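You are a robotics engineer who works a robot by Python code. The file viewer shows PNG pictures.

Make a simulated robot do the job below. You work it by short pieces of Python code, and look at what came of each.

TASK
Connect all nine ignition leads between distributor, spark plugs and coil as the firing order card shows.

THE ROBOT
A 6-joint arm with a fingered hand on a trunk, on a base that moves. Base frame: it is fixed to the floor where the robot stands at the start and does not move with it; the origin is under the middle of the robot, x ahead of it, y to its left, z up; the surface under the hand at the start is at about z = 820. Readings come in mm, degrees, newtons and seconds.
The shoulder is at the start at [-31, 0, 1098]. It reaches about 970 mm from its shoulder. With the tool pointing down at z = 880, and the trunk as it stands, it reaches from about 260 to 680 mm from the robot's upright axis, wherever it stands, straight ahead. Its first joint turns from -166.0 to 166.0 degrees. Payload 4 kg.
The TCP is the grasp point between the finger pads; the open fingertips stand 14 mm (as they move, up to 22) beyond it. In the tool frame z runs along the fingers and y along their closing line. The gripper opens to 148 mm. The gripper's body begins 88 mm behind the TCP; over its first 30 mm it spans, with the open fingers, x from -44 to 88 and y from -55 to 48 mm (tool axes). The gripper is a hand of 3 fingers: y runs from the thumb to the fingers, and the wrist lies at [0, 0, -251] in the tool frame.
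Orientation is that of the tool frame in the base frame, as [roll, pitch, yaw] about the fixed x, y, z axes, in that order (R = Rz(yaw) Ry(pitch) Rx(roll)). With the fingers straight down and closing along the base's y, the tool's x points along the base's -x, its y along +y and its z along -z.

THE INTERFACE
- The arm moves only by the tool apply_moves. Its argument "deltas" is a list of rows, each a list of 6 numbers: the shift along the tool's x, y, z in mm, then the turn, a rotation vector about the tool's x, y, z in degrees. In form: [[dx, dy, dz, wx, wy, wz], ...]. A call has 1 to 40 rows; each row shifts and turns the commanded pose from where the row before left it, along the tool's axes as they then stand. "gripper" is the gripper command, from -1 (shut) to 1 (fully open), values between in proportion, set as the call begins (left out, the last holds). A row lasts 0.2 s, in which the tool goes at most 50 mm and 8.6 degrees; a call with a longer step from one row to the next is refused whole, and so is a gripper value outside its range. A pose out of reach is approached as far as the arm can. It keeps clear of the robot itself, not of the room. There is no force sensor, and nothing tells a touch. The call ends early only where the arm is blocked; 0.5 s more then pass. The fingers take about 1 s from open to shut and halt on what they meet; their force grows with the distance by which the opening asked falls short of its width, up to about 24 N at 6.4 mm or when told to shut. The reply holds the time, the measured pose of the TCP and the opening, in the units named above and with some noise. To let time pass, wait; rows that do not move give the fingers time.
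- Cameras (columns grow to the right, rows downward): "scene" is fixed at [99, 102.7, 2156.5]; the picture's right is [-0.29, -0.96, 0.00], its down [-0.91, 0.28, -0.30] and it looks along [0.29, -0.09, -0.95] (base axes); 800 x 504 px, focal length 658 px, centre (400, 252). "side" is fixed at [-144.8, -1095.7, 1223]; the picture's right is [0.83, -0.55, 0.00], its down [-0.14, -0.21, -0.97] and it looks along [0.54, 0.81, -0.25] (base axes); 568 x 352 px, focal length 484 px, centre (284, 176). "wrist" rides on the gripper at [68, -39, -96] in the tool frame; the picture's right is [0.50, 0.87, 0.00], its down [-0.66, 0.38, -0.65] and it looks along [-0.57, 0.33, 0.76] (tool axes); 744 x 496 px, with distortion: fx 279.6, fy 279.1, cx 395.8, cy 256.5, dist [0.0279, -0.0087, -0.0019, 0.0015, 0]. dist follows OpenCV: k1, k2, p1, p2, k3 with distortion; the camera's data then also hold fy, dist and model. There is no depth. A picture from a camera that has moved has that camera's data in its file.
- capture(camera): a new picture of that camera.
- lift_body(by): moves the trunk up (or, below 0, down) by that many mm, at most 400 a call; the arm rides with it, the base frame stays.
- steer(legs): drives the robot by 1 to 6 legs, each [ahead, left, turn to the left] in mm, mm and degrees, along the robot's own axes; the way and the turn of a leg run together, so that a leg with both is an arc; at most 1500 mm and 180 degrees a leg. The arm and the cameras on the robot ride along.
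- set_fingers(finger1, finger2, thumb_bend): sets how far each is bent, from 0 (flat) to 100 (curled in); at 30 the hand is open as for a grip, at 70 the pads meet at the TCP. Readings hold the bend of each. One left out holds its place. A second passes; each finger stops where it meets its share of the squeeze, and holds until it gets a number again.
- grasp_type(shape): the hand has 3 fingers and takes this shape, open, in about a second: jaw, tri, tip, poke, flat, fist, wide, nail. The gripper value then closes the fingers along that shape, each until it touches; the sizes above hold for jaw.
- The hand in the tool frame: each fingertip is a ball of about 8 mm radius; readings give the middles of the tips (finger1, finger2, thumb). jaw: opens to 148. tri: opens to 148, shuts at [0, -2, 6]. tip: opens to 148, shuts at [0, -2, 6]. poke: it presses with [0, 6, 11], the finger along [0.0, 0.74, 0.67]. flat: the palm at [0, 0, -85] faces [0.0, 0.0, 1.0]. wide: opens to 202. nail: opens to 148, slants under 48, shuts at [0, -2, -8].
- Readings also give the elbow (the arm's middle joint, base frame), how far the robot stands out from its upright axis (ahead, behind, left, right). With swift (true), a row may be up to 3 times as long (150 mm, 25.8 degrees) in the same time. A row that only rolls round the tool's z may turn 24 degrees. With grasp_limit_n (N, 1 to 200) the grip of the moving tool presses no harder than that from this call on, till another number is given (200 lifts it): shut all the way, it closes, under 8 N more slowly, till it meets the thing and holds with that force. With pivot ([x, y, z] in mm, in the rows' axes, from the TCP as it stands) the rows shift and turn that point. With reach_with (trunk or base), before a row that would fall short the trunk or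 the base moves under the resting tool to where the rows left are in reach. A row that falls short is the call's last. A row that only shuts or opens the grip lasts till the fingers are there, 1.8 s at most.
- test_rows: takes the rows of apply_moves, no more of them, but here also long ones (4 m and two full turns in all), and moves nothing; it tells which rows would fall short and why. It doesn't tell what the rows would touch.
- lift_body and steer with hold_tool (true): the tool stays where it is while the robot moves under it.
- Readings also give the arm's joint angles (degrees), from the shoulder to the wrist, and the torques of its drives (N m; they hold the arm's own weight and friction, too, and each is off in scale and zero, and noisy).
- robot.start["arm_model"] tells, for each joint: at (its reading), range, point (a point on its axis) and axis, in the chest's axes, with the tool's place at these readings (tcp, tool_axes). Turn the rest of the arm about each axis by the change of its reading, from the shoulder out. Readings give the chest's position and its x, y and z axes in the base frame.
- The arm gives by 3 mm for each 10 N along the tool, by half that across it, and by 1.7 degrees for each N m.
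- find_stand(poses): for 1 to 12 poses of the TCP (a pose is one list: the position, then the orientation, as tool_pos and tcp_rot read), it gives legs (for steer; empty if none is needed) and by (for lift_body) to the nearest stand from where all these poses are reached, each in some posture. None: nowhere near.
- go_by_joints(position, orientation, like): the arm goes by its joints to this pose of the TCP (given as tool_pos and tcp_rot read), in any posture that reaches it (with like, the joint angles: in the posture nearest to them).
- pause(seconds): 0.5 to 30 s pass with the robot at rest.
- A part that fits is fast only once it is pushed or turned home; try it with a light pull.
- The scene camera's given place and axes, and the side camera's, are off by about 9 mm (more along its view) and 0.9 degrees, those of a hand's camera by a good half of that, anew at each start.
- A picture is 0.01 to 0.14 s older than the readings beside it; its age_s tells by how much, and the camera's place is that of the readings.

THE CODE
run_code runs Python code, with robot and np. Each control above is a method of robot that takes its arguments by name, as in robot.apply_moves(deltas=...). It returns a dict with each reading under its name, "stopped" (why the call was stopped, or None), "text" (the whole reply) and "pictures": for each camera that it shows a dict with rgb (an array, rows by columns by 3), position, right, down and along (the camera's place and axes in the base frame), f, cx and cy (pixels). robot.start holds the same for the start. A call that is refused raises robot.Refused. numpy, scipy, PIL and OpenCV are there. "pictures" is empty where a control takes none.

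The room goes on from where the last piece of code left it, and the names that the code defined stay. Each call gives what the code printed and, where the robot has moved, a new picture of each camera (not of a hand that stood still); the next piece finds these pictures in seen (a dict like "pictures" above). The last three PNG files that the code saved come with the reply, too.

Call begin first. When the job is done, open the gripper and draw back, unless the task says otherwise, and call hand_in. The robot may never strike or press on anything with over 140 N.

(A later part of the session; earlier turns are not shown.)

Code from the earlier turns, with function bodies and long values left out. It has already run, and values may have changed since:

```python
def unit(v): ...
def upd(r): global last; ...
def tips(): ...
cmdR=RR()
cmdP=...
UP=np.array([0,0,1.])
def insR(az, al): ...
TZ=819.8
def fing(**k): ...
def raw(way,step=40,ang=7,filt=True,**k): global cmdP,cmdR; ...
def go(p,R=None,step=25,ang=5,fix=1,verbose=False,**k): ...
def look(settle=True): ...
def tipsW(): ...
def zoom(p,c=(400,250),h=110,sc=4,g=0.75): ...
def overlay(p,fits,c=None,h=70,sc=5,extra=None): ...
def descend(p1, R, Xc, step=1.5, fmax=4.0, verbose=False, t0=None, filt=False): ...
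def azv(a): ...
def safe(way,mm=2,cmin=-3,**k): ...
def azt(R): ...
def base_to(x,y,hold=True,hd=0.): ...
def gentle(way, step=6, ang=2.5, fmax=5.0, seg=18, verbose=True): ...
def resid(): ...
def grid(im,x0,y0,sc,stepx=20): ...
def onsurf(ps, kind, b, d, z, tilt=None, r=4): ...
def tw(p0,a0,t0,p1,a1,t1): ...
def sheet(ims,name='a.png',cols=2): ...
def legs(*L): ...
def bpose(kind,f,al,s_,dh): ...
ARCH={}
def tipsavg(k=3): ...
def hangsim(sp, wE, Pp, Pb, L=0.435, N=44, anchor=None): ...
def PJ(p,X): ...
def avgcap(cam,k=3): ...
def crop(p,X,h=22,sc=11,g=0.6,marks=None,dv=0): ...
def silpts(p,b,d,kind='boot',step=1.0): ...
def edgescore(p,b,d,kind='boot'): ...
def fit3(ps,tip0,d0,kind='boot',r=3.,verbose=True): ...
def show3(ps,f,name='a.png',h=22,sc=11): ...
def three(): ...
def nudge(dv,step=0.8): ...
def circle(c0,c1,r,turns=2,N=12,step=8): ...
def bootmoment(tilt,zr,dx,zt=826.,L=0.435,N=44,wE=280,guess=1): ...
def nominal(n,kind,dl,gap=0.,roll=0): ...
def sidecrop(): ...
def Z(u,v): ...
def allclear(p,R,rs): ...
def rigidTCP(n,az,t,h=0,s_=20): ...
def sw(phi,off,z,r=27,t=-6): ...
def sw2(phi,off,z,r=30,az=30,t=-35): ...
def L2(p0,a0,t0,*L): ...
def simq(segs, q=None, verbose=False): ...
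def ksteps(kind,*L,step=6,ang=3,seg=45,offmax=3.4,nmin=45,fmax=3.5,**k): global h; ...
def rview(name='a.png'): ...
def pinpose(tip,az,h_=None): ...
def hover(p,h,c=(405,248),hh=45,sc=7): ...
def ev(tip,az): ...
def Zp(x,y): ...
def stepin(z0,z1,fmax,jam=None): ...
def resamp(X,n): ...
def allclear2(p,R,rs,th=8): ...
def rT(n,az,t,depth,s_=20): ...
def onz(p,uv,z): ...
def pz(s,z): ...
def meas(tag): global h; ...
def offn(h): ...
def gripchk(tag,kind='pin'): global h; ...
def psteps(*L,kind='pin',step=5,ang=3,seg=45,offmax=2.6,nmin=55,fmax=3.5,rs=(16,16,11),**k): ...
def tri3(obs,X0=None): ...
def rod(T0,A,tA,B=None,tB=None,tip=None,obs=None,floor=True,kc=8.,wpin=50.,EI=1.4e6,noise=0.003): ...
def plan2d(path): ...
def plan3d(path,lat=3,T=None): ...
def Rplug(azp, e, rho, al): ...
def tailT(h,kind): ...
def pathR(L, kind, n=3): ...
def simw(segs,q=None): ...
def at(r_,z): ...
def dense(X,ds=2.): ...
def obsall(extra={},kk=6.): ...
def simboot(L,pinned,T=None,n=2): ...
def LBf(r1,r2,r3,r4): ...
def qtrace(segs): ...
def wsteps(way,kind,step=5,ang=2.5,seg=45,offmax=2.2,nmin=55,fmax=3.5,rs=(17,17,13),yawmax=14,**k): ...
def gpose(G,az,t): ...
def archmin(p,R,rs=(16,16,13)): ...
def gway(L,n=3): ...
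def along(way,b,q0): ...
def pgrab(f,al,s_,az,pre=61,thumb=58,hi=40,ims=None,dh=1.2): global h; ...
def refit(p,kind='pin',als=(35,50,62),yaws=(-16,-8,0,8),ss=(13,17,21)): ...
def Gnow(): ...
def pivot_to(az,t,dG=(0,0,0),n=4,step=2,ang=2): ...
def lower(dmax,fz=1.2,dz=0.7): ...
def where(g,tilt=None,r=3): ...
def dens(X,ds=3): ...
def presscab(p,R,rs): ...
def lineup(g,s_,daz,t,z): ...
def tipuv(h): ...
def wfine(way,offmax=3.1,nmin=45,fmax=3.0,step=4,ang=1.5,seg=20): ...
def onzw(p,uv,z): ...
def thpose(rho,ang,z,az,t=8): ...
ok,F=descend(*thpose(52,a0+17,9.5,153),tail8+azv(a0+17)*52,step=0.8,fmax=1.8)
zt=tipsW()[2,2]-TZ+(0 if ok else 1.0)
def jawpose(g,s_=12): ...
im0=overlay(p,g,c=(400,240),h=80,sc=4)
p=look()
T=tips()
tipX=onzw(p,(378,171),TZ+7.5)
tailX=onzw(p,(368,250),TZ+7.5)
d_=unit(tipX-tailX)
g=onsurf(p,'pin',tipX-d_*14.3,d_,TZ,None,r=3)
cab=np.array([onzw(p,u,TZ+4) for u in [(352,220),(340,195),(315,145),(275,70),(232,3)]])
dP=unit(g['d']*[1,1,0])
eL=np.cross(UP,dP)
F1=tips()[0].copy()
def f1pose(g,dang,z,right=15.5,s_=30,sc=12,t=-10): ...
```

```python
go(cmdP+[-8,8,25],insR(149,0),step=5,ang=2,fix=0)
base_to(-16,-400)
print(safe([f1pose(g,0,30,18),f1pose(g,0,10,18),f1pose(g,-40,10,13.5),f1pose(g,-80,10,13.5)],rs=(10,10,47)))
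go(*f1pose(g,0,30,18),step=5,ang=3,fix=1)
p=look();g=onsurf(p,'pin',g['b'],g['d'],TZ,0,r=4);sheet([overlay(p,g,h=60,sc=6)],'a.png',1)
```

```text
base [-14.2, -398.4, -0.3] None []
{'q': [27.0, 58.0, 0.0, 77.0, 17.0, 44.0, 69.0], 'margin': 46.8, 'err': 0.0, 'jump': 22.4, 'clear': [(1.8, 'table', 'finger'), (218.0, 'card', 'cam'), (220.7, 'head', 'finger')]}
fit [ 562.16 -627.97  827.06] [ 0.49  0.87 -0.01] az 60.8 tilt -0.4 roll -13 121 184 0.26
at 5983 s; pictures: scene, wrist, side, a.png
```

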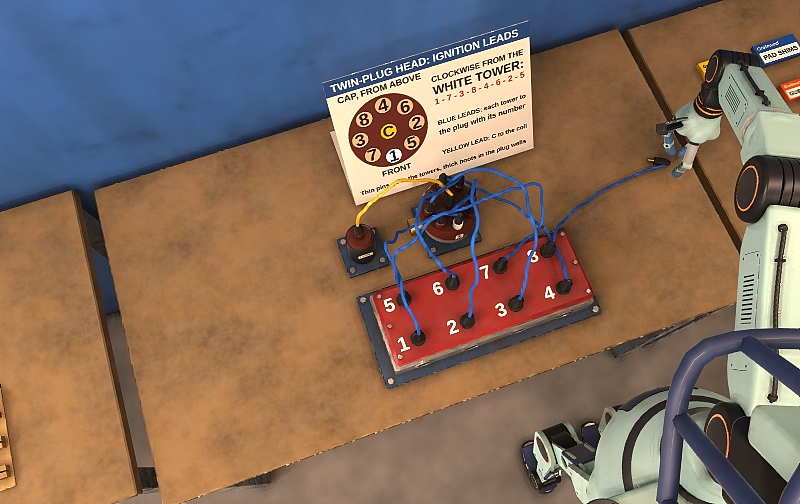

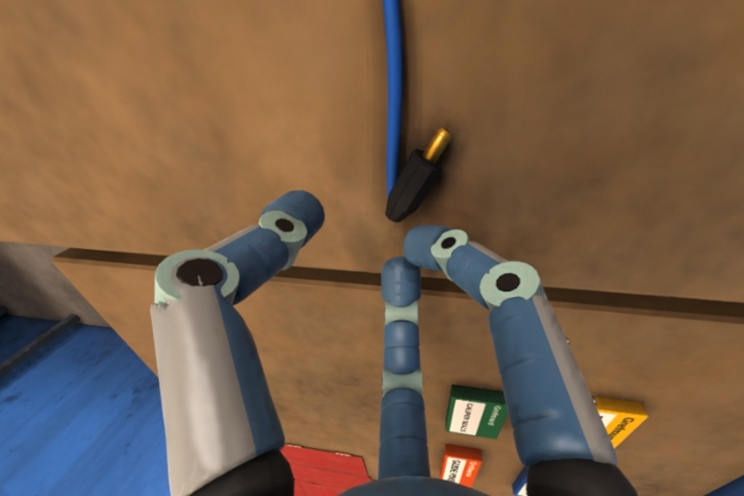

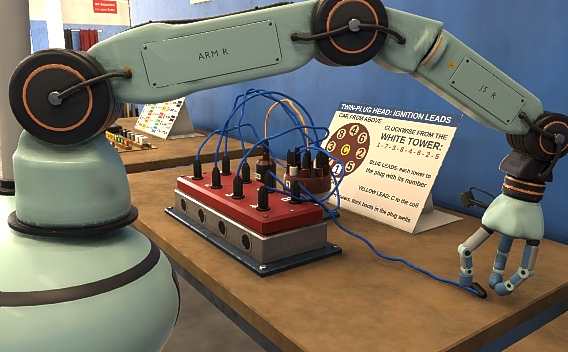

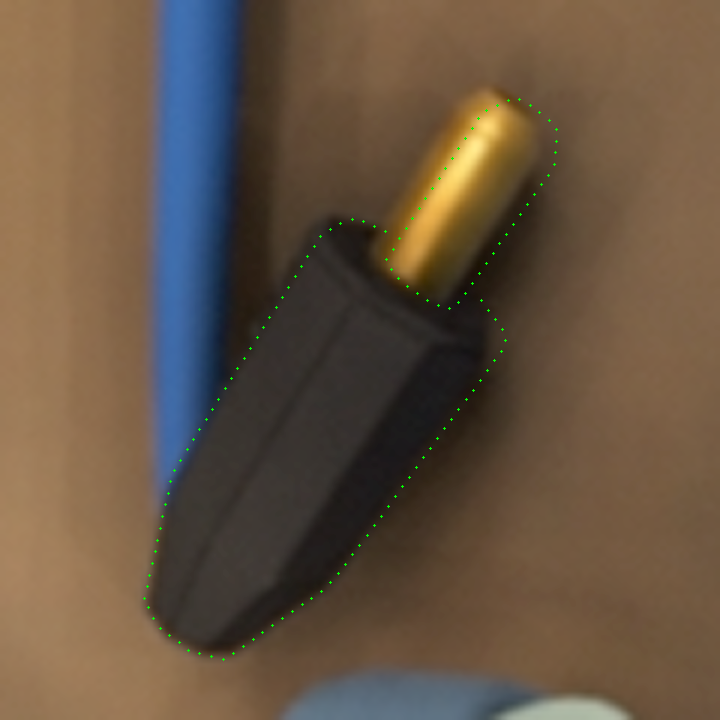

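```python
go(*f1pose(g,0,18,18),step=3,fix=0);go(*f1pose(g,0,13,18),step=2,fix=0)
ok,F=descend(*f1pose(g,0,9.8,18),g['b'],step=0.8,fmax=1.8);print(ok,F,tipsW()[:,2]-TZ)
zt=tipsW()[0,2]-TZ+(0 if ok else 1.0);p=look(False);im0=overlay(p,g,c=(400,230),h=90,sc=4)
for da in (0,-10,-20,-30,-40): raw([f1pose(g,da,zt,13.)],2,3,filt=False);print('%.1f'%resid(),end=' ')
p=look();sheet([im0,grid(zoom(p,(400,230),90,4),310,140,4)],'a.png',2)
```

```text
False [ 0.01 -0.    1.99] [10.65  9.79 18.95]
0.6 0.6 0.2 0.6 0.4
at 5993 s; pictures: scene, wrist, side, a.png
```

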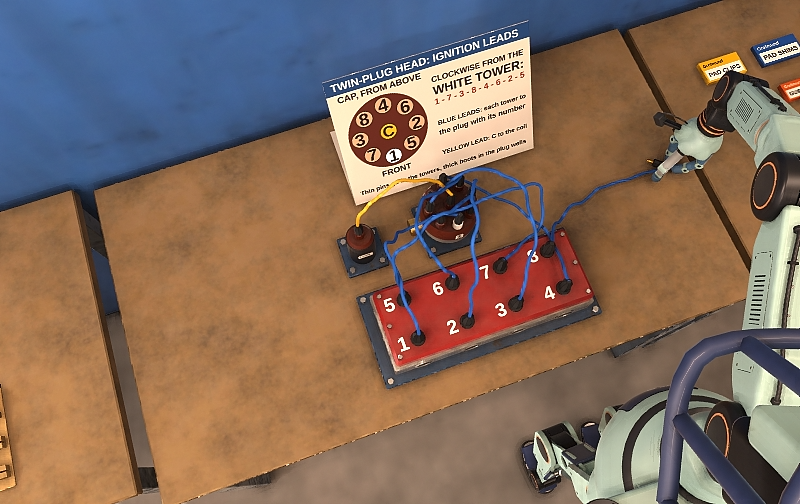

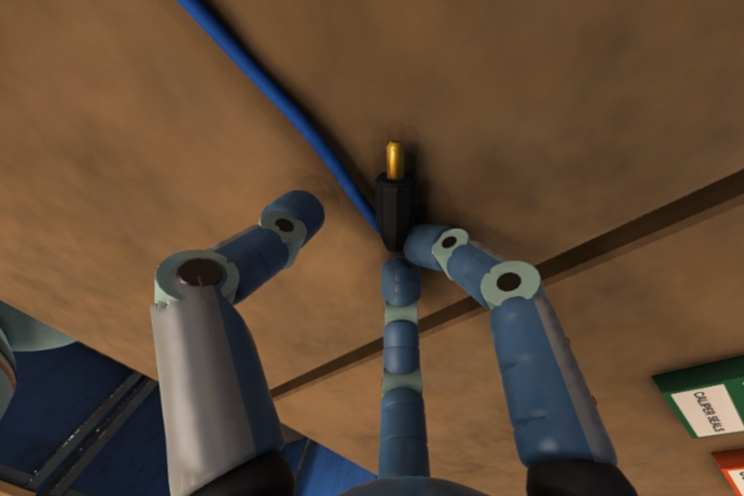

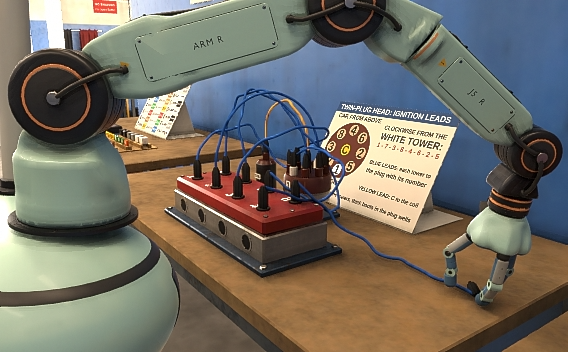

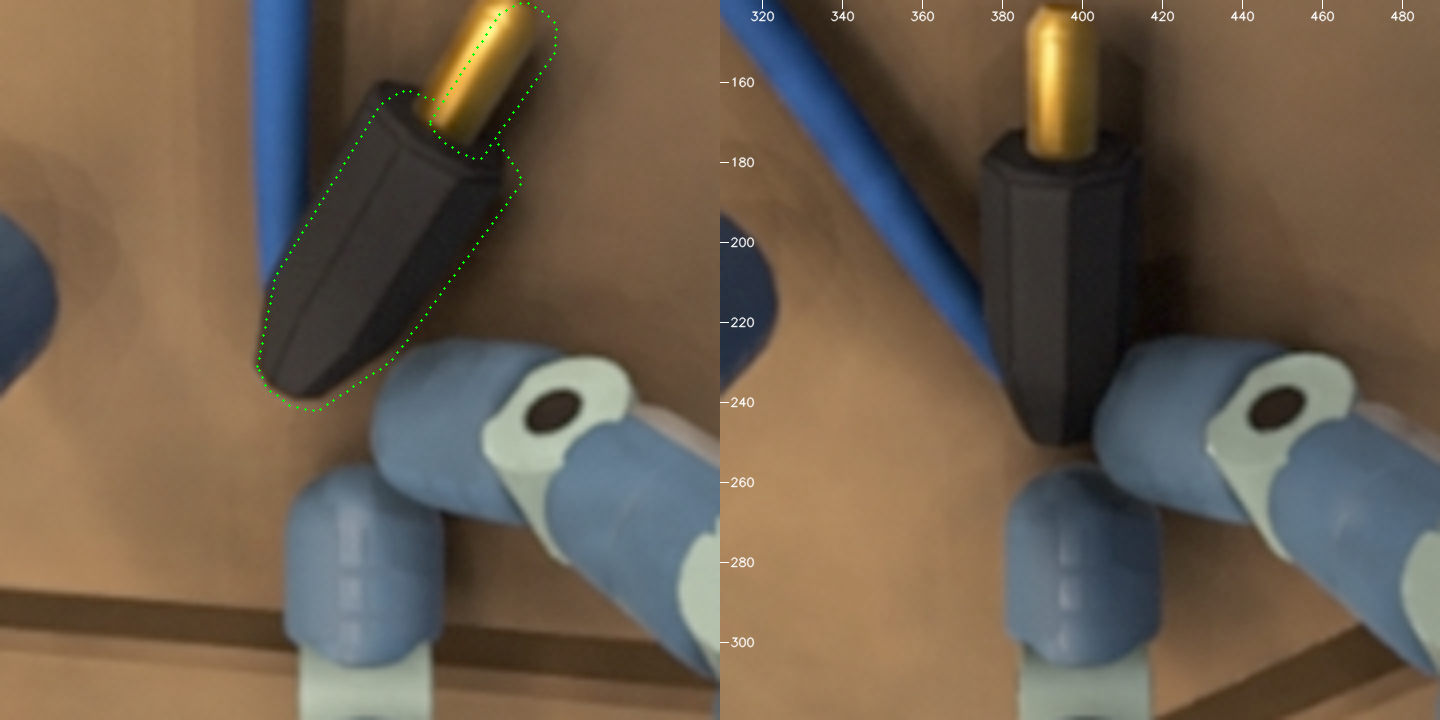

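```python
def fit8(p,utip,utail,ucab):
    tipX=onzw(p,utip,TZ+7.5);tailX=onzw(p,utail,TZ+7.5);d_=unit(tipX-tailX);print(tipX,tailX)
    g=onsurf(p,'pin',tipX-d_*14.3,d_,TZ,None,r=2)
    cab=np.array([onzw(p,u,TZ+4) for u in ucab])
    dP=unit(g['d']*[1,1,0]);eL=np.cross(UP,dP);print('cable in pin frame (s, left)',np.c_[(g['b']-cab)@dP,(cab-g['b'])@eL].round(1).tolist())
    return g
g=fit8(p,(395,143),(395,246),[(375,222),(350,188),(320,147),(295,115),(240,58)])
sheet([overlay(p,g,h=70,sc=5)],'a.png',1)
```

```text
[ 564.02 -612.9   827.3 ] [ 532.66 -651.04  827.3 ]
fit [ 555.31 -623.28  827.48] [0.64 0.77 0.01] az 50.3 tilt 0.5 roll -7 132 196 0.23
cable in pin frame (s, left) [[24.9, 10.2], [8.0, 21.3], [-9.6, 32.8], [-21.6, 41.3], [-39.8, 58.6]]
at 5993 s; pictures: a.png
```

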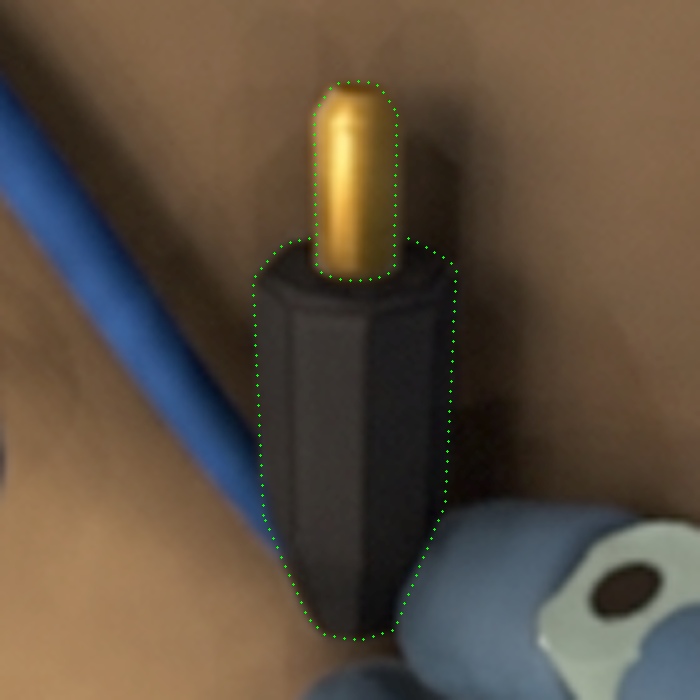

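```python
dP=unit(g['d']*[1,1,0]);eL=np.cross(UP,dP)
raw([(cmdP-eL*3+[0,0,2],None),(cmdP-eL*3+[0,0,22],None)],4,1)
fing(thumb_bend=57.3);upd(robot.pause(seconds=0.5));T=tips();print(T)
def jawpose(g,s_=12,room=1.5):
    dP=unit(g['d']*[1,1,0]);Rv=insR(np.degrees(np.arctan2(dP[1],dP[0]))+90,0);cP=g['b']-dP*s_
    pp=cP-Rv@np.array([0,T[:2,1].mean()-15.5-room,6.]);pp[2]=TZ+9+6;return pp,Rv
room=(T[:2,1].mean()-T[2,1]-31)/2;print('room',room)
pp,Rv=jawpose(g,-8,room);print(safe([(pp+[0,0,22],Rv),(pp+[0,0,2],Rv)],rs=(10,10,32)))
go(pp+[0,0,22],Rv,step=5,ang=3,fix=0);go(pp+[0,0,17],Rv,step=3,fix=1)
p=look();g=onsurf(p,'pin',g['b'],g['d'],TZ,0,r=2);im0=overlay(p,g,c=(400,240),h=80,sc=4)
pp,Rv=jawpose(g,-8,room)
go(pp+[0,0,10],Rv,step=2,fix=0);go(pp+[0,0,4],Rv,step=2,fix=0);F=lower(3.5,1.5)
raw([(cmdP+[0,0,0.8 if F[2]>1.5 else 0],None)],1,1,filt=False)
dP=unit(g['d']*[1,1,0]);p=look(False);im1=overlay(p,g,c=(400,240),h=80,sc=4)
raw([(cmdP-dP*19,None)],2,1,filt=False);print(resid())
p=look();sheet([im0,im1,overlay(p,g,c=(400,240),h=80,sc=4)],'a.png',3)
```

```text
bend [68.0, 69.0, 57.0] tips [[8.9, 4.9, 6.5], [-8.1, 4.9, 6.4], [-0.5, -32.1, 5.7]]
[[  8.9   4.9   6.5]
 [ -8.1   4.9   6.4]
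 [ -0.5 -32.1   5.7]]
room 3.0
{'q': [21.0, 61.0, 0.0, 68.0, 2.0, 47.0, 18.0], 'margin': 57.0, 'err': 0.0, 'jump': 3.9, 'clear': [(3.0, 'table', 'finger'), (172.1, 'card', 'cam'), (198.9, 'head', 'cam')]}
fit [ 558.08 -624.34  827.09] [0.64 0.77 0.01] az 50.2 tilt 0.6 roll 1 119 144 0.27
0.7:-0.5 1.4:-0.3 2.1:-0.3 2.8:-0.2 3.5:0.3 tips h [9.  9.2]
0.6675045724254687
at 6008 s; pictures: scene, wrist, side, a.png
```

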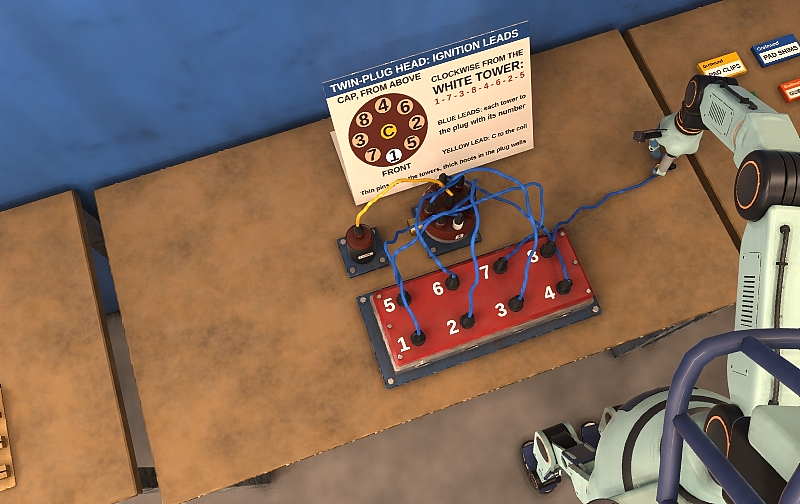

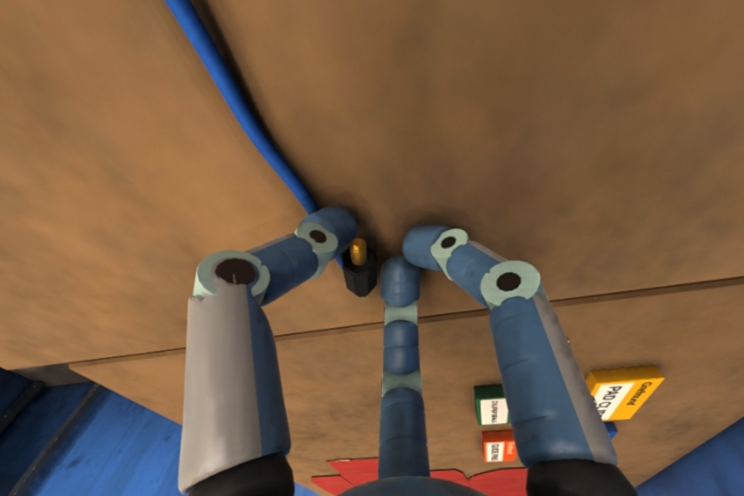

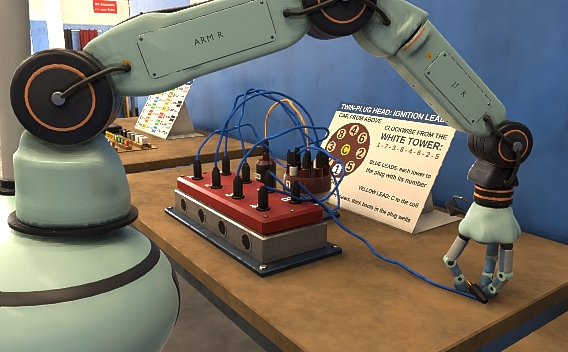

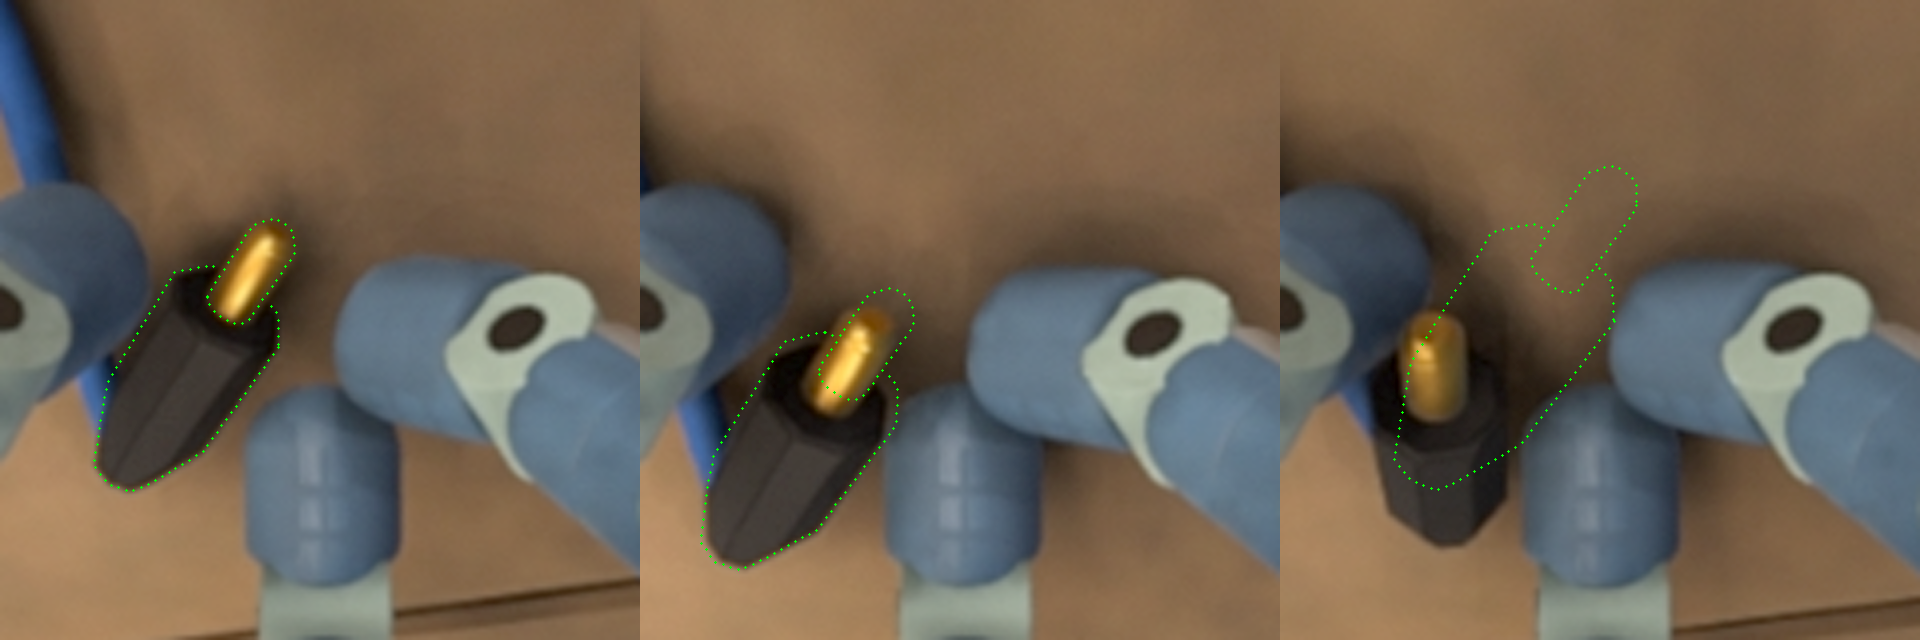

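```python
raw([(cmdP+dP*4+[0,0,2],None),(cmdP+dP*4+[0,0,24],None)],3,1)
fing(finger1=48,finger2=48,thumb_bend=60);p=look()
sheet([grid(zoom(p,(380,230),90,5),290,140,5)],'a.png',1);print(cmdP)
```

```text
bend [51.0, 51.0, 60.0] tips [[36.7, 21.8, 6.6], [-37.2, 21.3, 6.3], [0.2, -26.5, 6.1]]
[ 564.23 -638.88  859.37]
at 6012 s; pictures: scene, wrist, side, a.png
```

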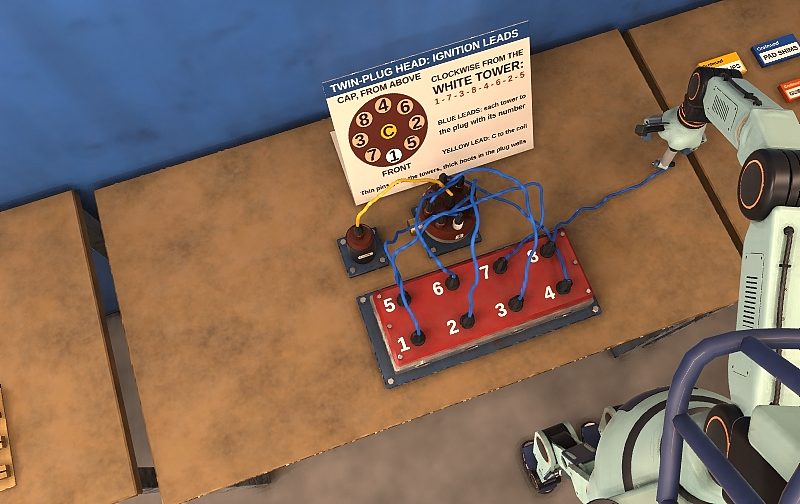

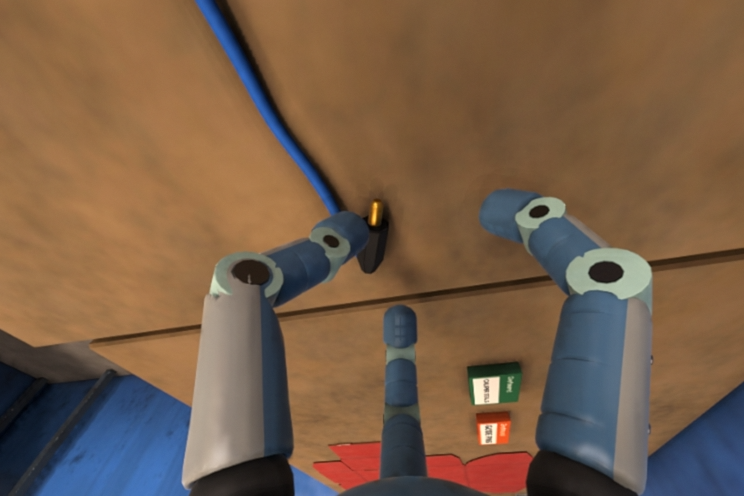

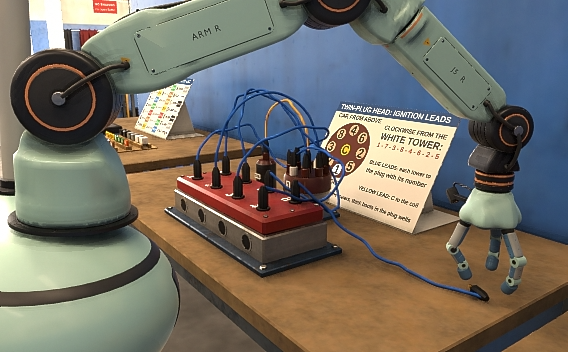

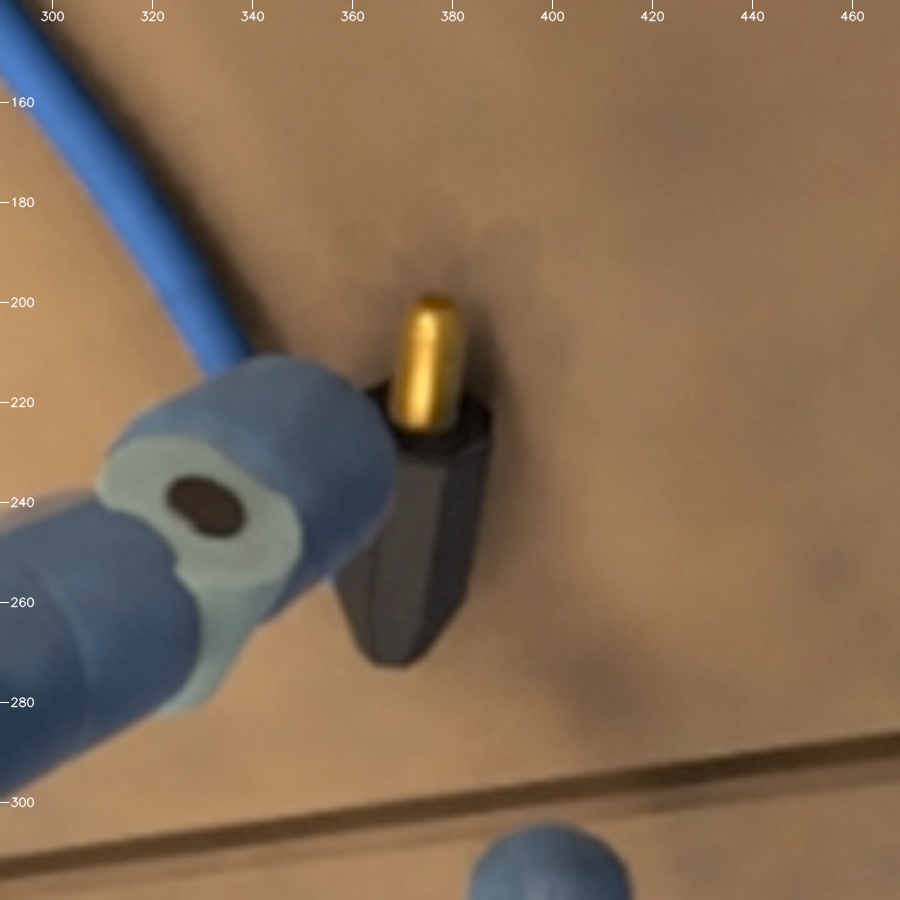

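```python
g=fit8(p,(376,200),(369,267),[(335,212),(320,185),(300,157),(270,115),(235,52)])
Tt=tips()[2].copy()
def thp(g,s_,left,z,t=6,az=None):
    dP=unit(g['d']*[1,1,0]);R=insR(np.degrees(np.arctan2(dP[1],dP[0]))+90 if az is None else az,t);X=g['b']-dP*s_+np.cross(UP,dP)*left;X[2]=TZ+z;return X-R@Tt,R
go(*thp(g,-11,15,32),step=4,ang=3,fix=1)
p=look();g=onsurf(p,'pin',g['b'],g['d'],TZ,0,r=2);ims=[overlay(p,g,c=(370,240),h=70,sc=3)]
go(*thp(g,-11,15,18),step=3,fix=0);go(*thp(g,-11,15,13),step=2,fix=0)
ok,F=descend(*thp(g,-11,15,9.6),g['b'],step=0.8,fmax=1.8);print(ok,F,tipsW()[:,2]-TZ)
zt=tipsW()[2,2]-TZ+(0 if ok else 1.0)
p=look(False);g=onsurf(p,'pin',g['b'],g['d'],TZ,0,r=2);ims.append(overlay(p,g,c=(370,240),h=70,sc=3))
def pushstep(g,dl_=6):
    dP=unit(g['d']*[1,1,0]);a0=np.degrees(np.arctan2(dP[1],dP[0]));da=np.degrees(dl_/38)
    raw([thp(g,-10,11.5-dl_,zt,az=a0+90-da)],2,3,filt=False);p=look()
    piv=g['b']-dP*28;d2=azv(a0-da);best=None
    for b_,dd in ((piv+d2*28,d2),(g['b']-np.cross(UP,dP)*dl_,dP)):
        f=onsurf(p,'pin',b_,dd,TZ,0,r=2)
        if best is None or f['n']>best['n']: best=f
    return p,best
for i in range(2):
    p,g=pushstep(g);ims.append(overlay(p,g,c=(370,240),h=70,sc=3))
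sheet(ims,'a.png',4)
```

```text
[ 553.94 -620.11  827.3 ] [ 539.07 -666.54  827.3 ]
fit [ 550.93 -634.04  827.11] [0.36 0.93 0.  ] az 68.9 tilt 0.1 roll -12 84 140 0.37
cable in pin frame (s, left) [[-0.1, 23.3], [-15.0, 31.8], [-27.9, 41.5], [-44.1, 53.8], [-64.3, 64.7]]
fit [ 552.1  -634.18  827.07] [ 0.38  0.92 -0.  ] az 67.6 tilt -0.1 roll 21 74 138 0.37
True [ 0.16  0.02 -0.1 ] [15.31 14.96  9.6 ]
fit [ 552.26 -633.2   827.57] [0.37 0.93 0.02] az 68.3 tilt 1.1 roll 10 83 150 0.37
fit [ 556.05 -635.29  827.02] [ 0.53  0.85 -0.  ] az 58.3 tilt -0.2 roll -2 96 153 0.26
fit [ 556.58 -636.2   826.54] [ 0.55  0.84 -0.01] az 56.8 tilt -0.3 roll 7 80 155 0.40
fit [ 559.69 -639.13  826.38] [ 0.62  0.78 -0.02] az 51.5 tilt -1.2 roll 0 96 153 0.30
fit [ 559.94 -638.9   827.01] [ 0.63  0.78 -0.01] az 51.2 tilt -0.3 roll 11 105 152 0.28
at 6023 s; pictures: scene, wrist, side, a.png
```

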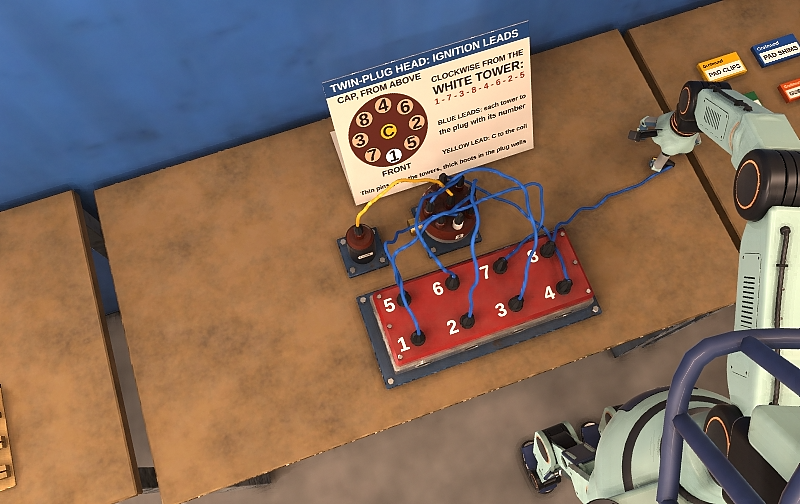

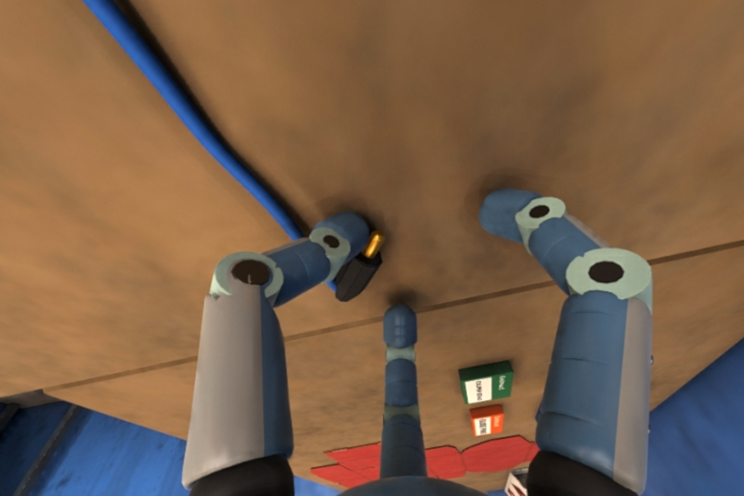

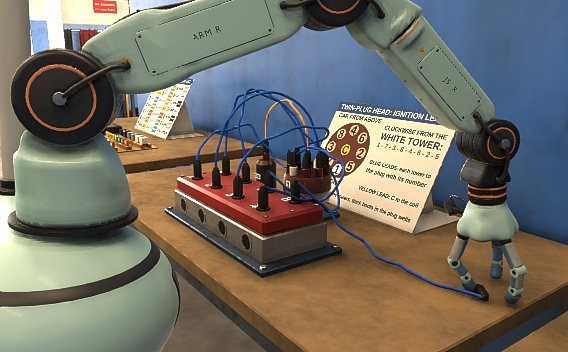

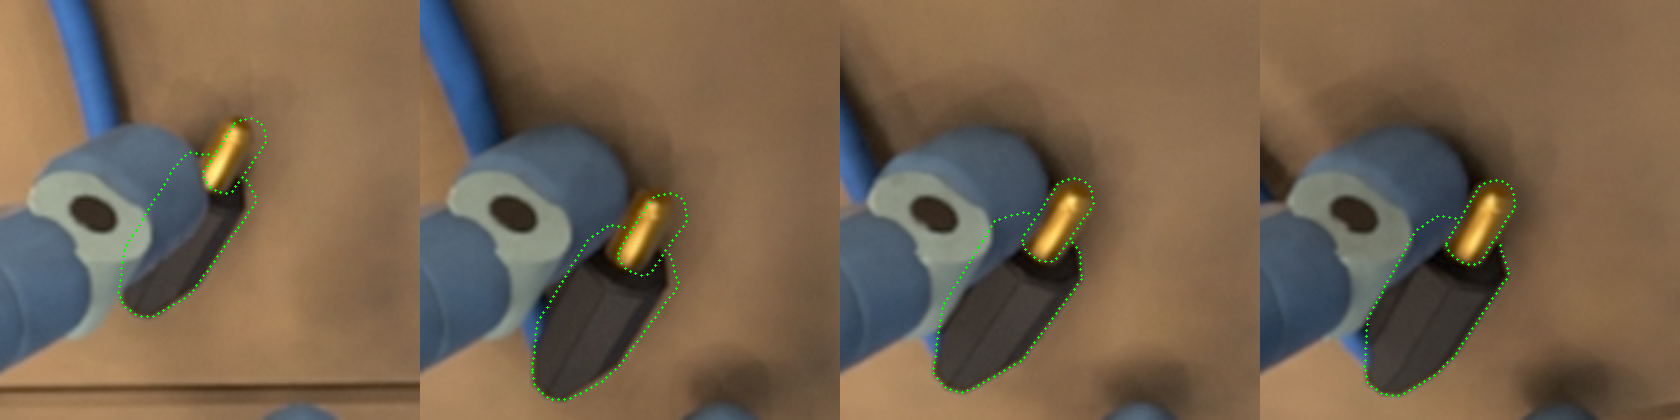

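```python
ims=[]
for i in range(10):
    a0=np.degrees(np.arctan2(g['d'][1],g['d'][0]))
    if a0<-17: break
    p,g=pushstep(g,6.5)
    if i%2: ims.append(overlay(p,g,c=(370,240),h=70,sc=3))
    if g['n']<70 or resid()>2.5: print('stop');break
ims.append(overlay(p,g,c=(370,240),h=70,sc=3));sheet(ims,'a.png',3);print(g['b']-g['d']*36)
```

```text
fit [ 565.12 -641.99  827.41] [0.71 0.71 0.01] az 45.1 tilt 0.7 roll 7 103 151 0.28
fit [ 565.02 -642.05  827.43] [0.71 0.71 0.02] az 45.1 tilt 0.9 roll 7 99 152 0.30
fit [ 568.22 -646.49  826.77] [ 0.81  0.58 -0.  ] az 35.5 tilt -0.1 roll 5 109 152 0.27
fit [ 568.3  -646.42  826.8 ] [ 0.81  0.58 -0.  ] az 35.5 tilt -0.1 roll 6 109 152 0.27
fit [ 570.21 -652.29  826.92] [ 0.9   0.44 -0.01] az 26.4 tilt -0.5 roll 17 115 152 0.23
fit [ 570.35 -652.29  826.86] [ 0.9   0.44 -0.01] az 26.2 tilt -0.7 roll 18 115 151 0.24
fit [ 572.1  -657.86  827.05] [0.97 0.25 0.  ] az 14.6 tilt 0.3 roll -17 99 154 0.28
fit [ 572.07 -657.92  827.02] [0.97 0.25 0.01] az 14.6 tilt 0.3 roll 17 107 154 0.29
fit [ 572.   -664.1   826.86] [ 0.99  0.14 -0.  ] az 8.1 tilt -0.0 roll 4 95 151 0.33
fit [ 572.02 -664.15  826.81] [ 0.99  0.14 -0.  ] az 8.0 tilt -0.1 roll 4 97 151 0.32
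fit [ 573.22 -670.42  827.22] [ 1.   -0.09  0.  ] az -5.2 tilt 0.1 roll -1 100 155 0.31
fit [ 573.19 -670.41  827.22] [ 1.   -0.09  0.  ] az -5.1 tilt 0.2 roll -2 99 155 0.31
fit [ 571.13 -675.33  827.16] [ 0.97 -0.25 -0.  ] az -14.6 tilt -0.1 roll -4 100 152 0.27
fit [ 570.6  -675.51  826.78] [ 0.97 -0.26 -0.  ] az -15.0 tilt -0.2 roll 2 99 151 0.31
fit [ 571.48 -681.26  827.61] [ 0.92 -0.38  0.02] az -22.4 tilt 0.9 roll -3 102 154 0.26
fit [ 571.52 -681.19  827.56] [ 0.93 -0.38  0.01] az -22.2 tilt 0.8 roll -1 99 154 0.27
stop
[ 538.2  -667.55  827.01]
at 6038 s; pictures: scene, wrist, side, a.png
```

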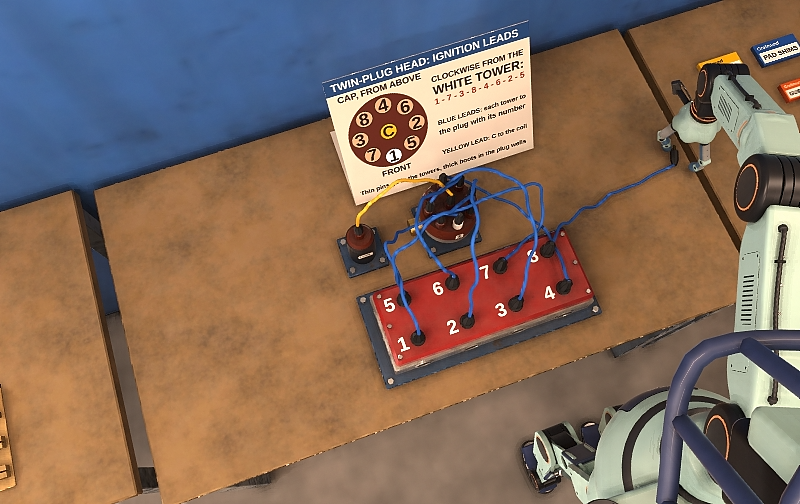

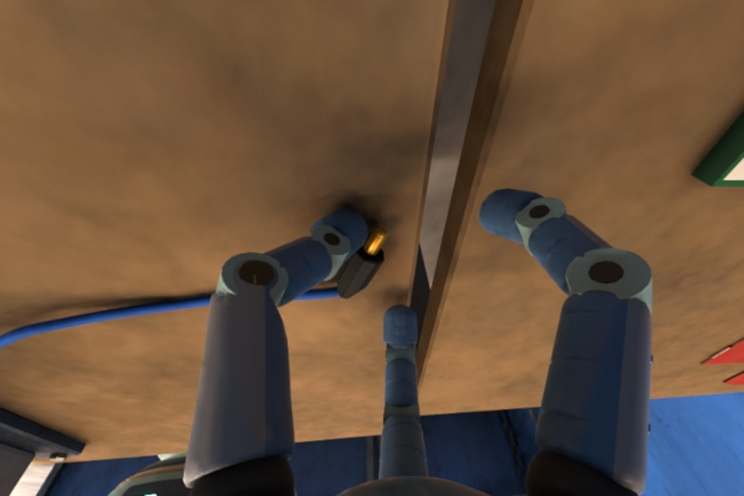

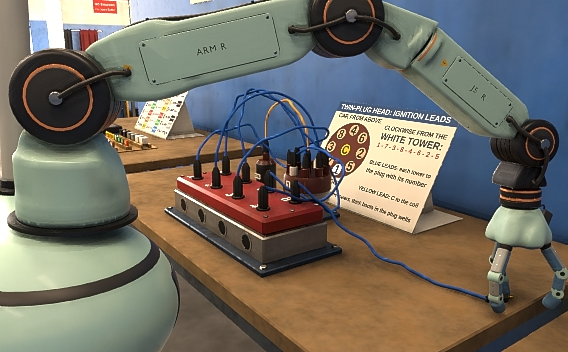

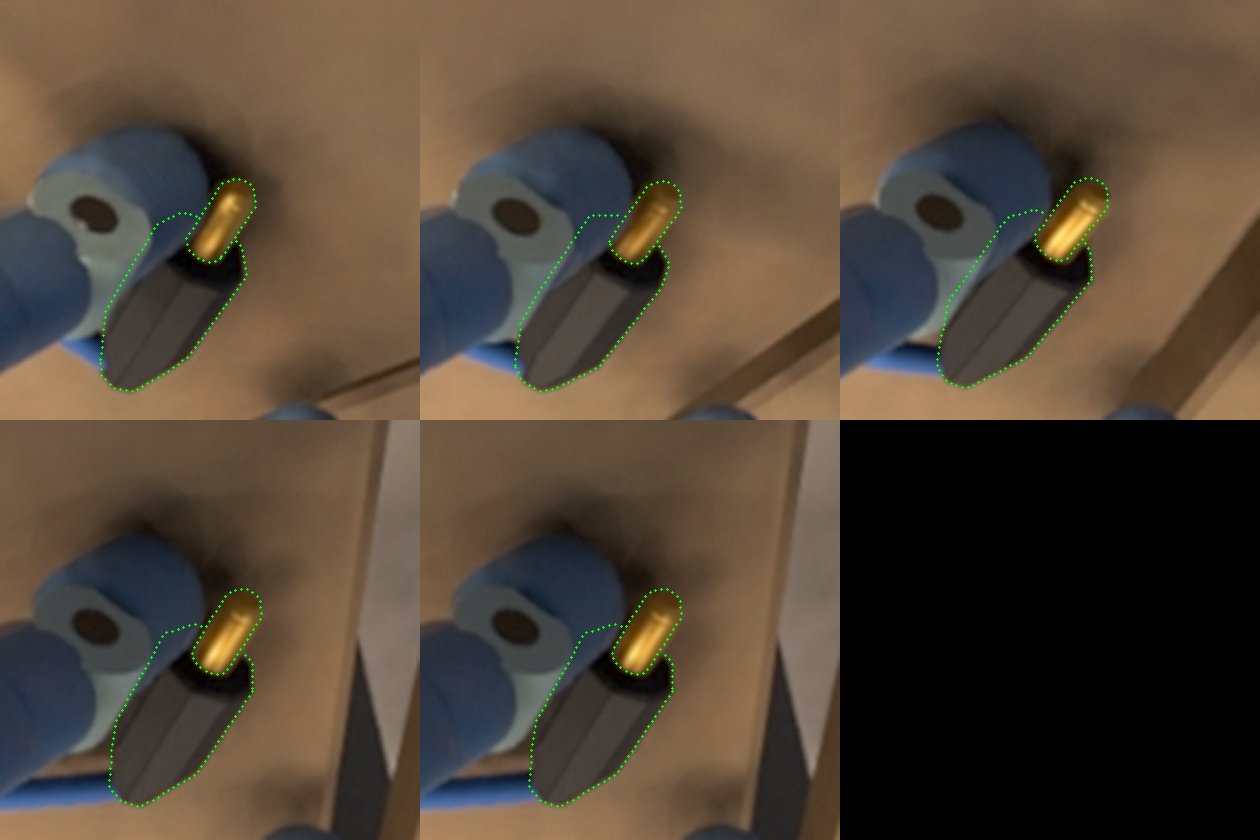

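```python
dP=unit(g['d']*[1,1,0]);eL=np.cross(UP,dP)
raw([(cmdP+eL*2+[0,0,3],None),(cmdP+eL*5+[0,0,45],None)],4,1)
p=look();g=onsurf(p,'pin',g['b'],g['d'],TZ,0,r=2);g8=g
pp,Rp=bpose('pin',g8,48,19.5,1.8);azp=azt(Rp)[0]-360
wA=legs((pp+[-10,20,90],30,-20),(pp+[0,0,50],azp,-42))+[(pp,Rp)]
G8=g8['b']-g8['d']*19.5
L8=[(G8,azp,-42),((548,-640,900),-16,-40),((545,-560,1000),-8,-30),((550,-450,1075),8,-14),((575,-360,1105),28,6),((600,-300,1110),45,22),((612,-220,1100),62,38),((618,-160,1085),66,44)]
w8=gway(L8,n=3)
for b in (-130,-170,-210,-250):
    print(b,simw([((-14,b),wA),((-14,b),w8[:12]),((-13,-60),w8[12:])]))
```

```text
fit [ 565.58 -681.65  824.9 ] [ 0.9  -0.43 -0.11] az -25.7 tilt -6.1 roll -6 74 131 0.39
-130 [(-97, 24, [43, 87, 0, 4, 3, 83, 80]), (-55, 75, [19, 81, 0, -23, -4, 122, 131]), (-94, 14, [17, 68, 0, 7, -13, 110, 120])]
-170 [(-99, 24, [41, 88, 0, 2, 3, 84, 82]), (-63, 78, [16, 83, 0, -29, -4, 126, 134]), (-94, 14, [17, 68, 0, 7, -13, 110, 120])]
-210 [(-82, 17, [39, 80, 0, 19, 3, 77, 84]), (31, 118, [12, 42, 0, 57, -3, 82, 140]), (-89, 14, [17, 63, 0, 17, -13, 105, 121])]
-250 [(-87, 39, [39, 59, 0, 89, 139, 17, 31]), (25, 24, [9, 41, 0, 60, -3, 81, 144]), (-89, 14, [17, 63, 0, 17, -13, 105, 121])]
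at 6041 s; pictures: scene, wrist, side
```

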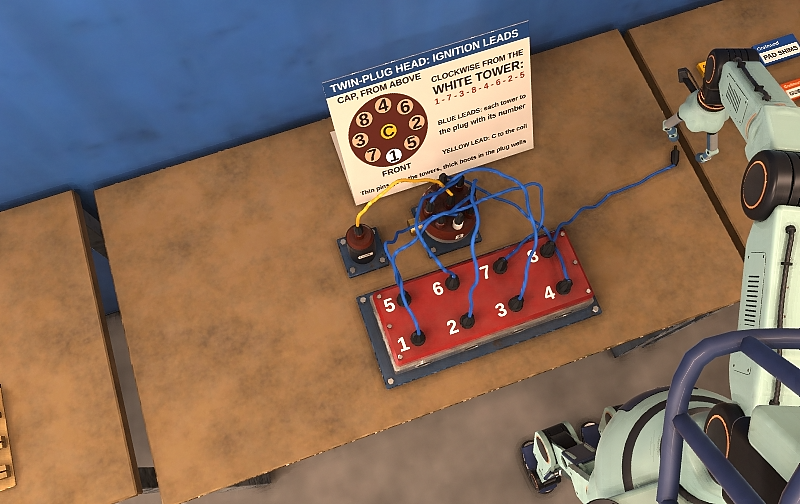

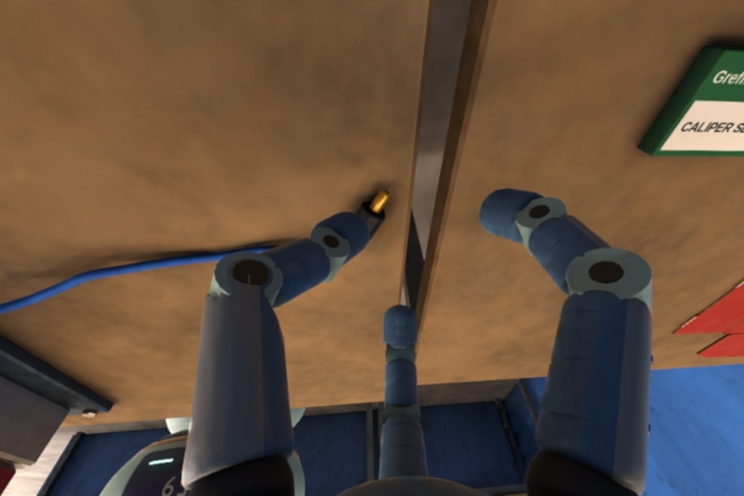

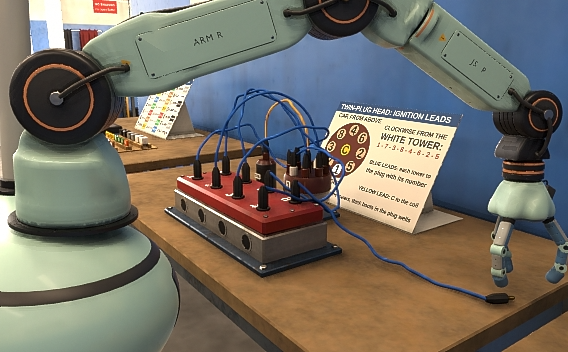

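```python
g8=dict(g8);g8['b']=np.array([570.5,-681.3,827.3]);g8['d']=azv(-22.3)
pp,Rp=bpose('pin',g8,48,19.5,1.8);azp=azt(Rp)[0]-360
wA1=legs((pp+[-10,20,90],35,-20),(pp+[0,0,60],5,-42))
wA2=tw(pp+[0,0,60],5,-42,pp+[0,0,45],azp,-42)+[(pp,Rp)]
G8=g8['b']-g8['d']*19.5
L8=[(G8,azp,-42),((540,-640,900),-14,-40),((525,-550,990),-6,-32),((520,-440,1060),5,-17),((562,-360,1090),28,6),((595,-300,1095),45,22),((610,-220,1095),62,38),((618,-160,1085),66,44)]
w8=gway(L8,n=3)
for b in (-130,-170,-210,-250):
    print(b,simw([((-14,-398),wA1),((-14,b),wA2),((-14,b),w8[:9]),((-13,-70),w8[9:])]))
print(ARCH['7'].round(0).tolist())
```

```text
-130 [(44, 23, [35, 47, 0, 103, 106, 28, 42]), (41, 11, [48, 70, 0, 62, 75, 20, 88]), (41, 11, [34, 33, 0, 84, 17, 48, 131]), (-97, 13, [-7, 74, 0, 10, -41, 113, 111])]
-170 [(44, 23, [35, 47, 0, 103, 106, 28, 42]), (47, 10, [45, 66, 0, 72, 93, 17, 71]), (38, 14, [31, 29, 0, 90, 17, 45, 134]), (-97, 13, [-7, 74, 0, 10, -41, 113, 111])]
-210 [(44, 23, [35, 47, 0, 103, 106, 28, 42]), (46, 15, [43, 62, 0, 80, 111, 17, 54]), (34, 16, [27, 27, 0, 94, 16, 42, 138]), (-97, 13, [-7, 74, 0, 10, -41, 113, 111])]
-250 [(44, 23, [35, 47, 0, 103, 106, 28, 42]), (35, 20, [40, 60, 0, 87, 129, 17, 39]), (30, 20, [23, 24, 0, 98, 15, 40, 142]), (-97, 13, [-7, 74, 0, 10, -41, 113, 111])]
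[[403.0, -195.0, 969.0], [413.0, -218.0, 952.0], [424.0, -242.0, 937.0], [436.0, -266.0, 925.0], [450.0, -291.0, 916.0], [471.0, -311.0, 920.0], [493.0, -317.0, 938.0], [513.0, -320.0, 961.0], [527.0, -308.0, 983.0], [524.0, -283.0, 1000.0], [521.0, -255.0, 1009.0], [517.0, -226.0, 1013.0], [515.0, -196.0, 1009.0], [514.0, -167.0, 1001.0], [514.0, -137.0, 994.0], [517.0, -108.0, 988.0]]
at 6041 s; pictures: none, as the robot has not moved
```

```python
fing(finger1=62,finger2=62,thumb_bend=55)
print(safe(wA1,rs=(22,22,36)))
for w in wA1: go(*w,step=12,ang=3,fix=0)
base_to(-14,-150)
pp,Rp=bpose('pin',g8,48,19.5,1.8);wA2=legs((pp+[0,0,45],azp,-42));print(safe(wA2+[(pp+[0,0,3],Rp)],rs=(22,22,36)))
for w in wA2: go(*w,step=8,ang=2,fix=0)
print(gentle([(pp+[0,0,22],Rp)],step=6,seg=25,fmax=3.5));go(pp+[0,0,18],Rp,step=3,fix=1)
p,g=where(g8,0,r=4);print(tips())
sheet([overlay(p,g,c=(410,255),h=70,sc=5)],'a.png',1)
```

```text
bend [62.0, 62.0, 55.0] tips [[19.8, 11.6, 6.0], [-20.2, 11.4, 6.4], [-0.6, -36.5, 6.2]]
{'q': [35.0, 47.0, 0.0, 103.0, 106.0, 28.0, 42.0], 'margin': 44.4, 'err': 0.0, 'jump': 15.4, 'clear': [(55.3, 'table', 'finger'), (226.5, 'wall', 'cam'), (263.2, 'head', 'finger')]}
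base [-19.7, -156.0, 0.4] None []
{'q': [47.0, 67.0, 0.0, 69.0, 85.0, 18.0, 78.0], 'margin': 50.9, 'err': 0.0, 'jump': 7.3, 'clear': [(3.2, 'table', 'finger'), (220.0, 'head', 'wrist'), (235.4, 'plug w4', 'forearm')]}
felt [0.4]
True
fit [ 568.64 -681.59  826.82] [ 0.89 -0.45 -0.01] az -26.5 tilt -0.5 roll -2 114 150 0.15
s 19.4 lat -0.8 axis h 7.2 tips [27.05 25.74] gap 40.7 hand az -22.3
[[ 20.5  10.5   5.4]
 [-20.2  11.4   6.4]
 [ -0.6 -36.5   6.2]]
at 6061 s; pictures: scene, wrist, side, a.png
```

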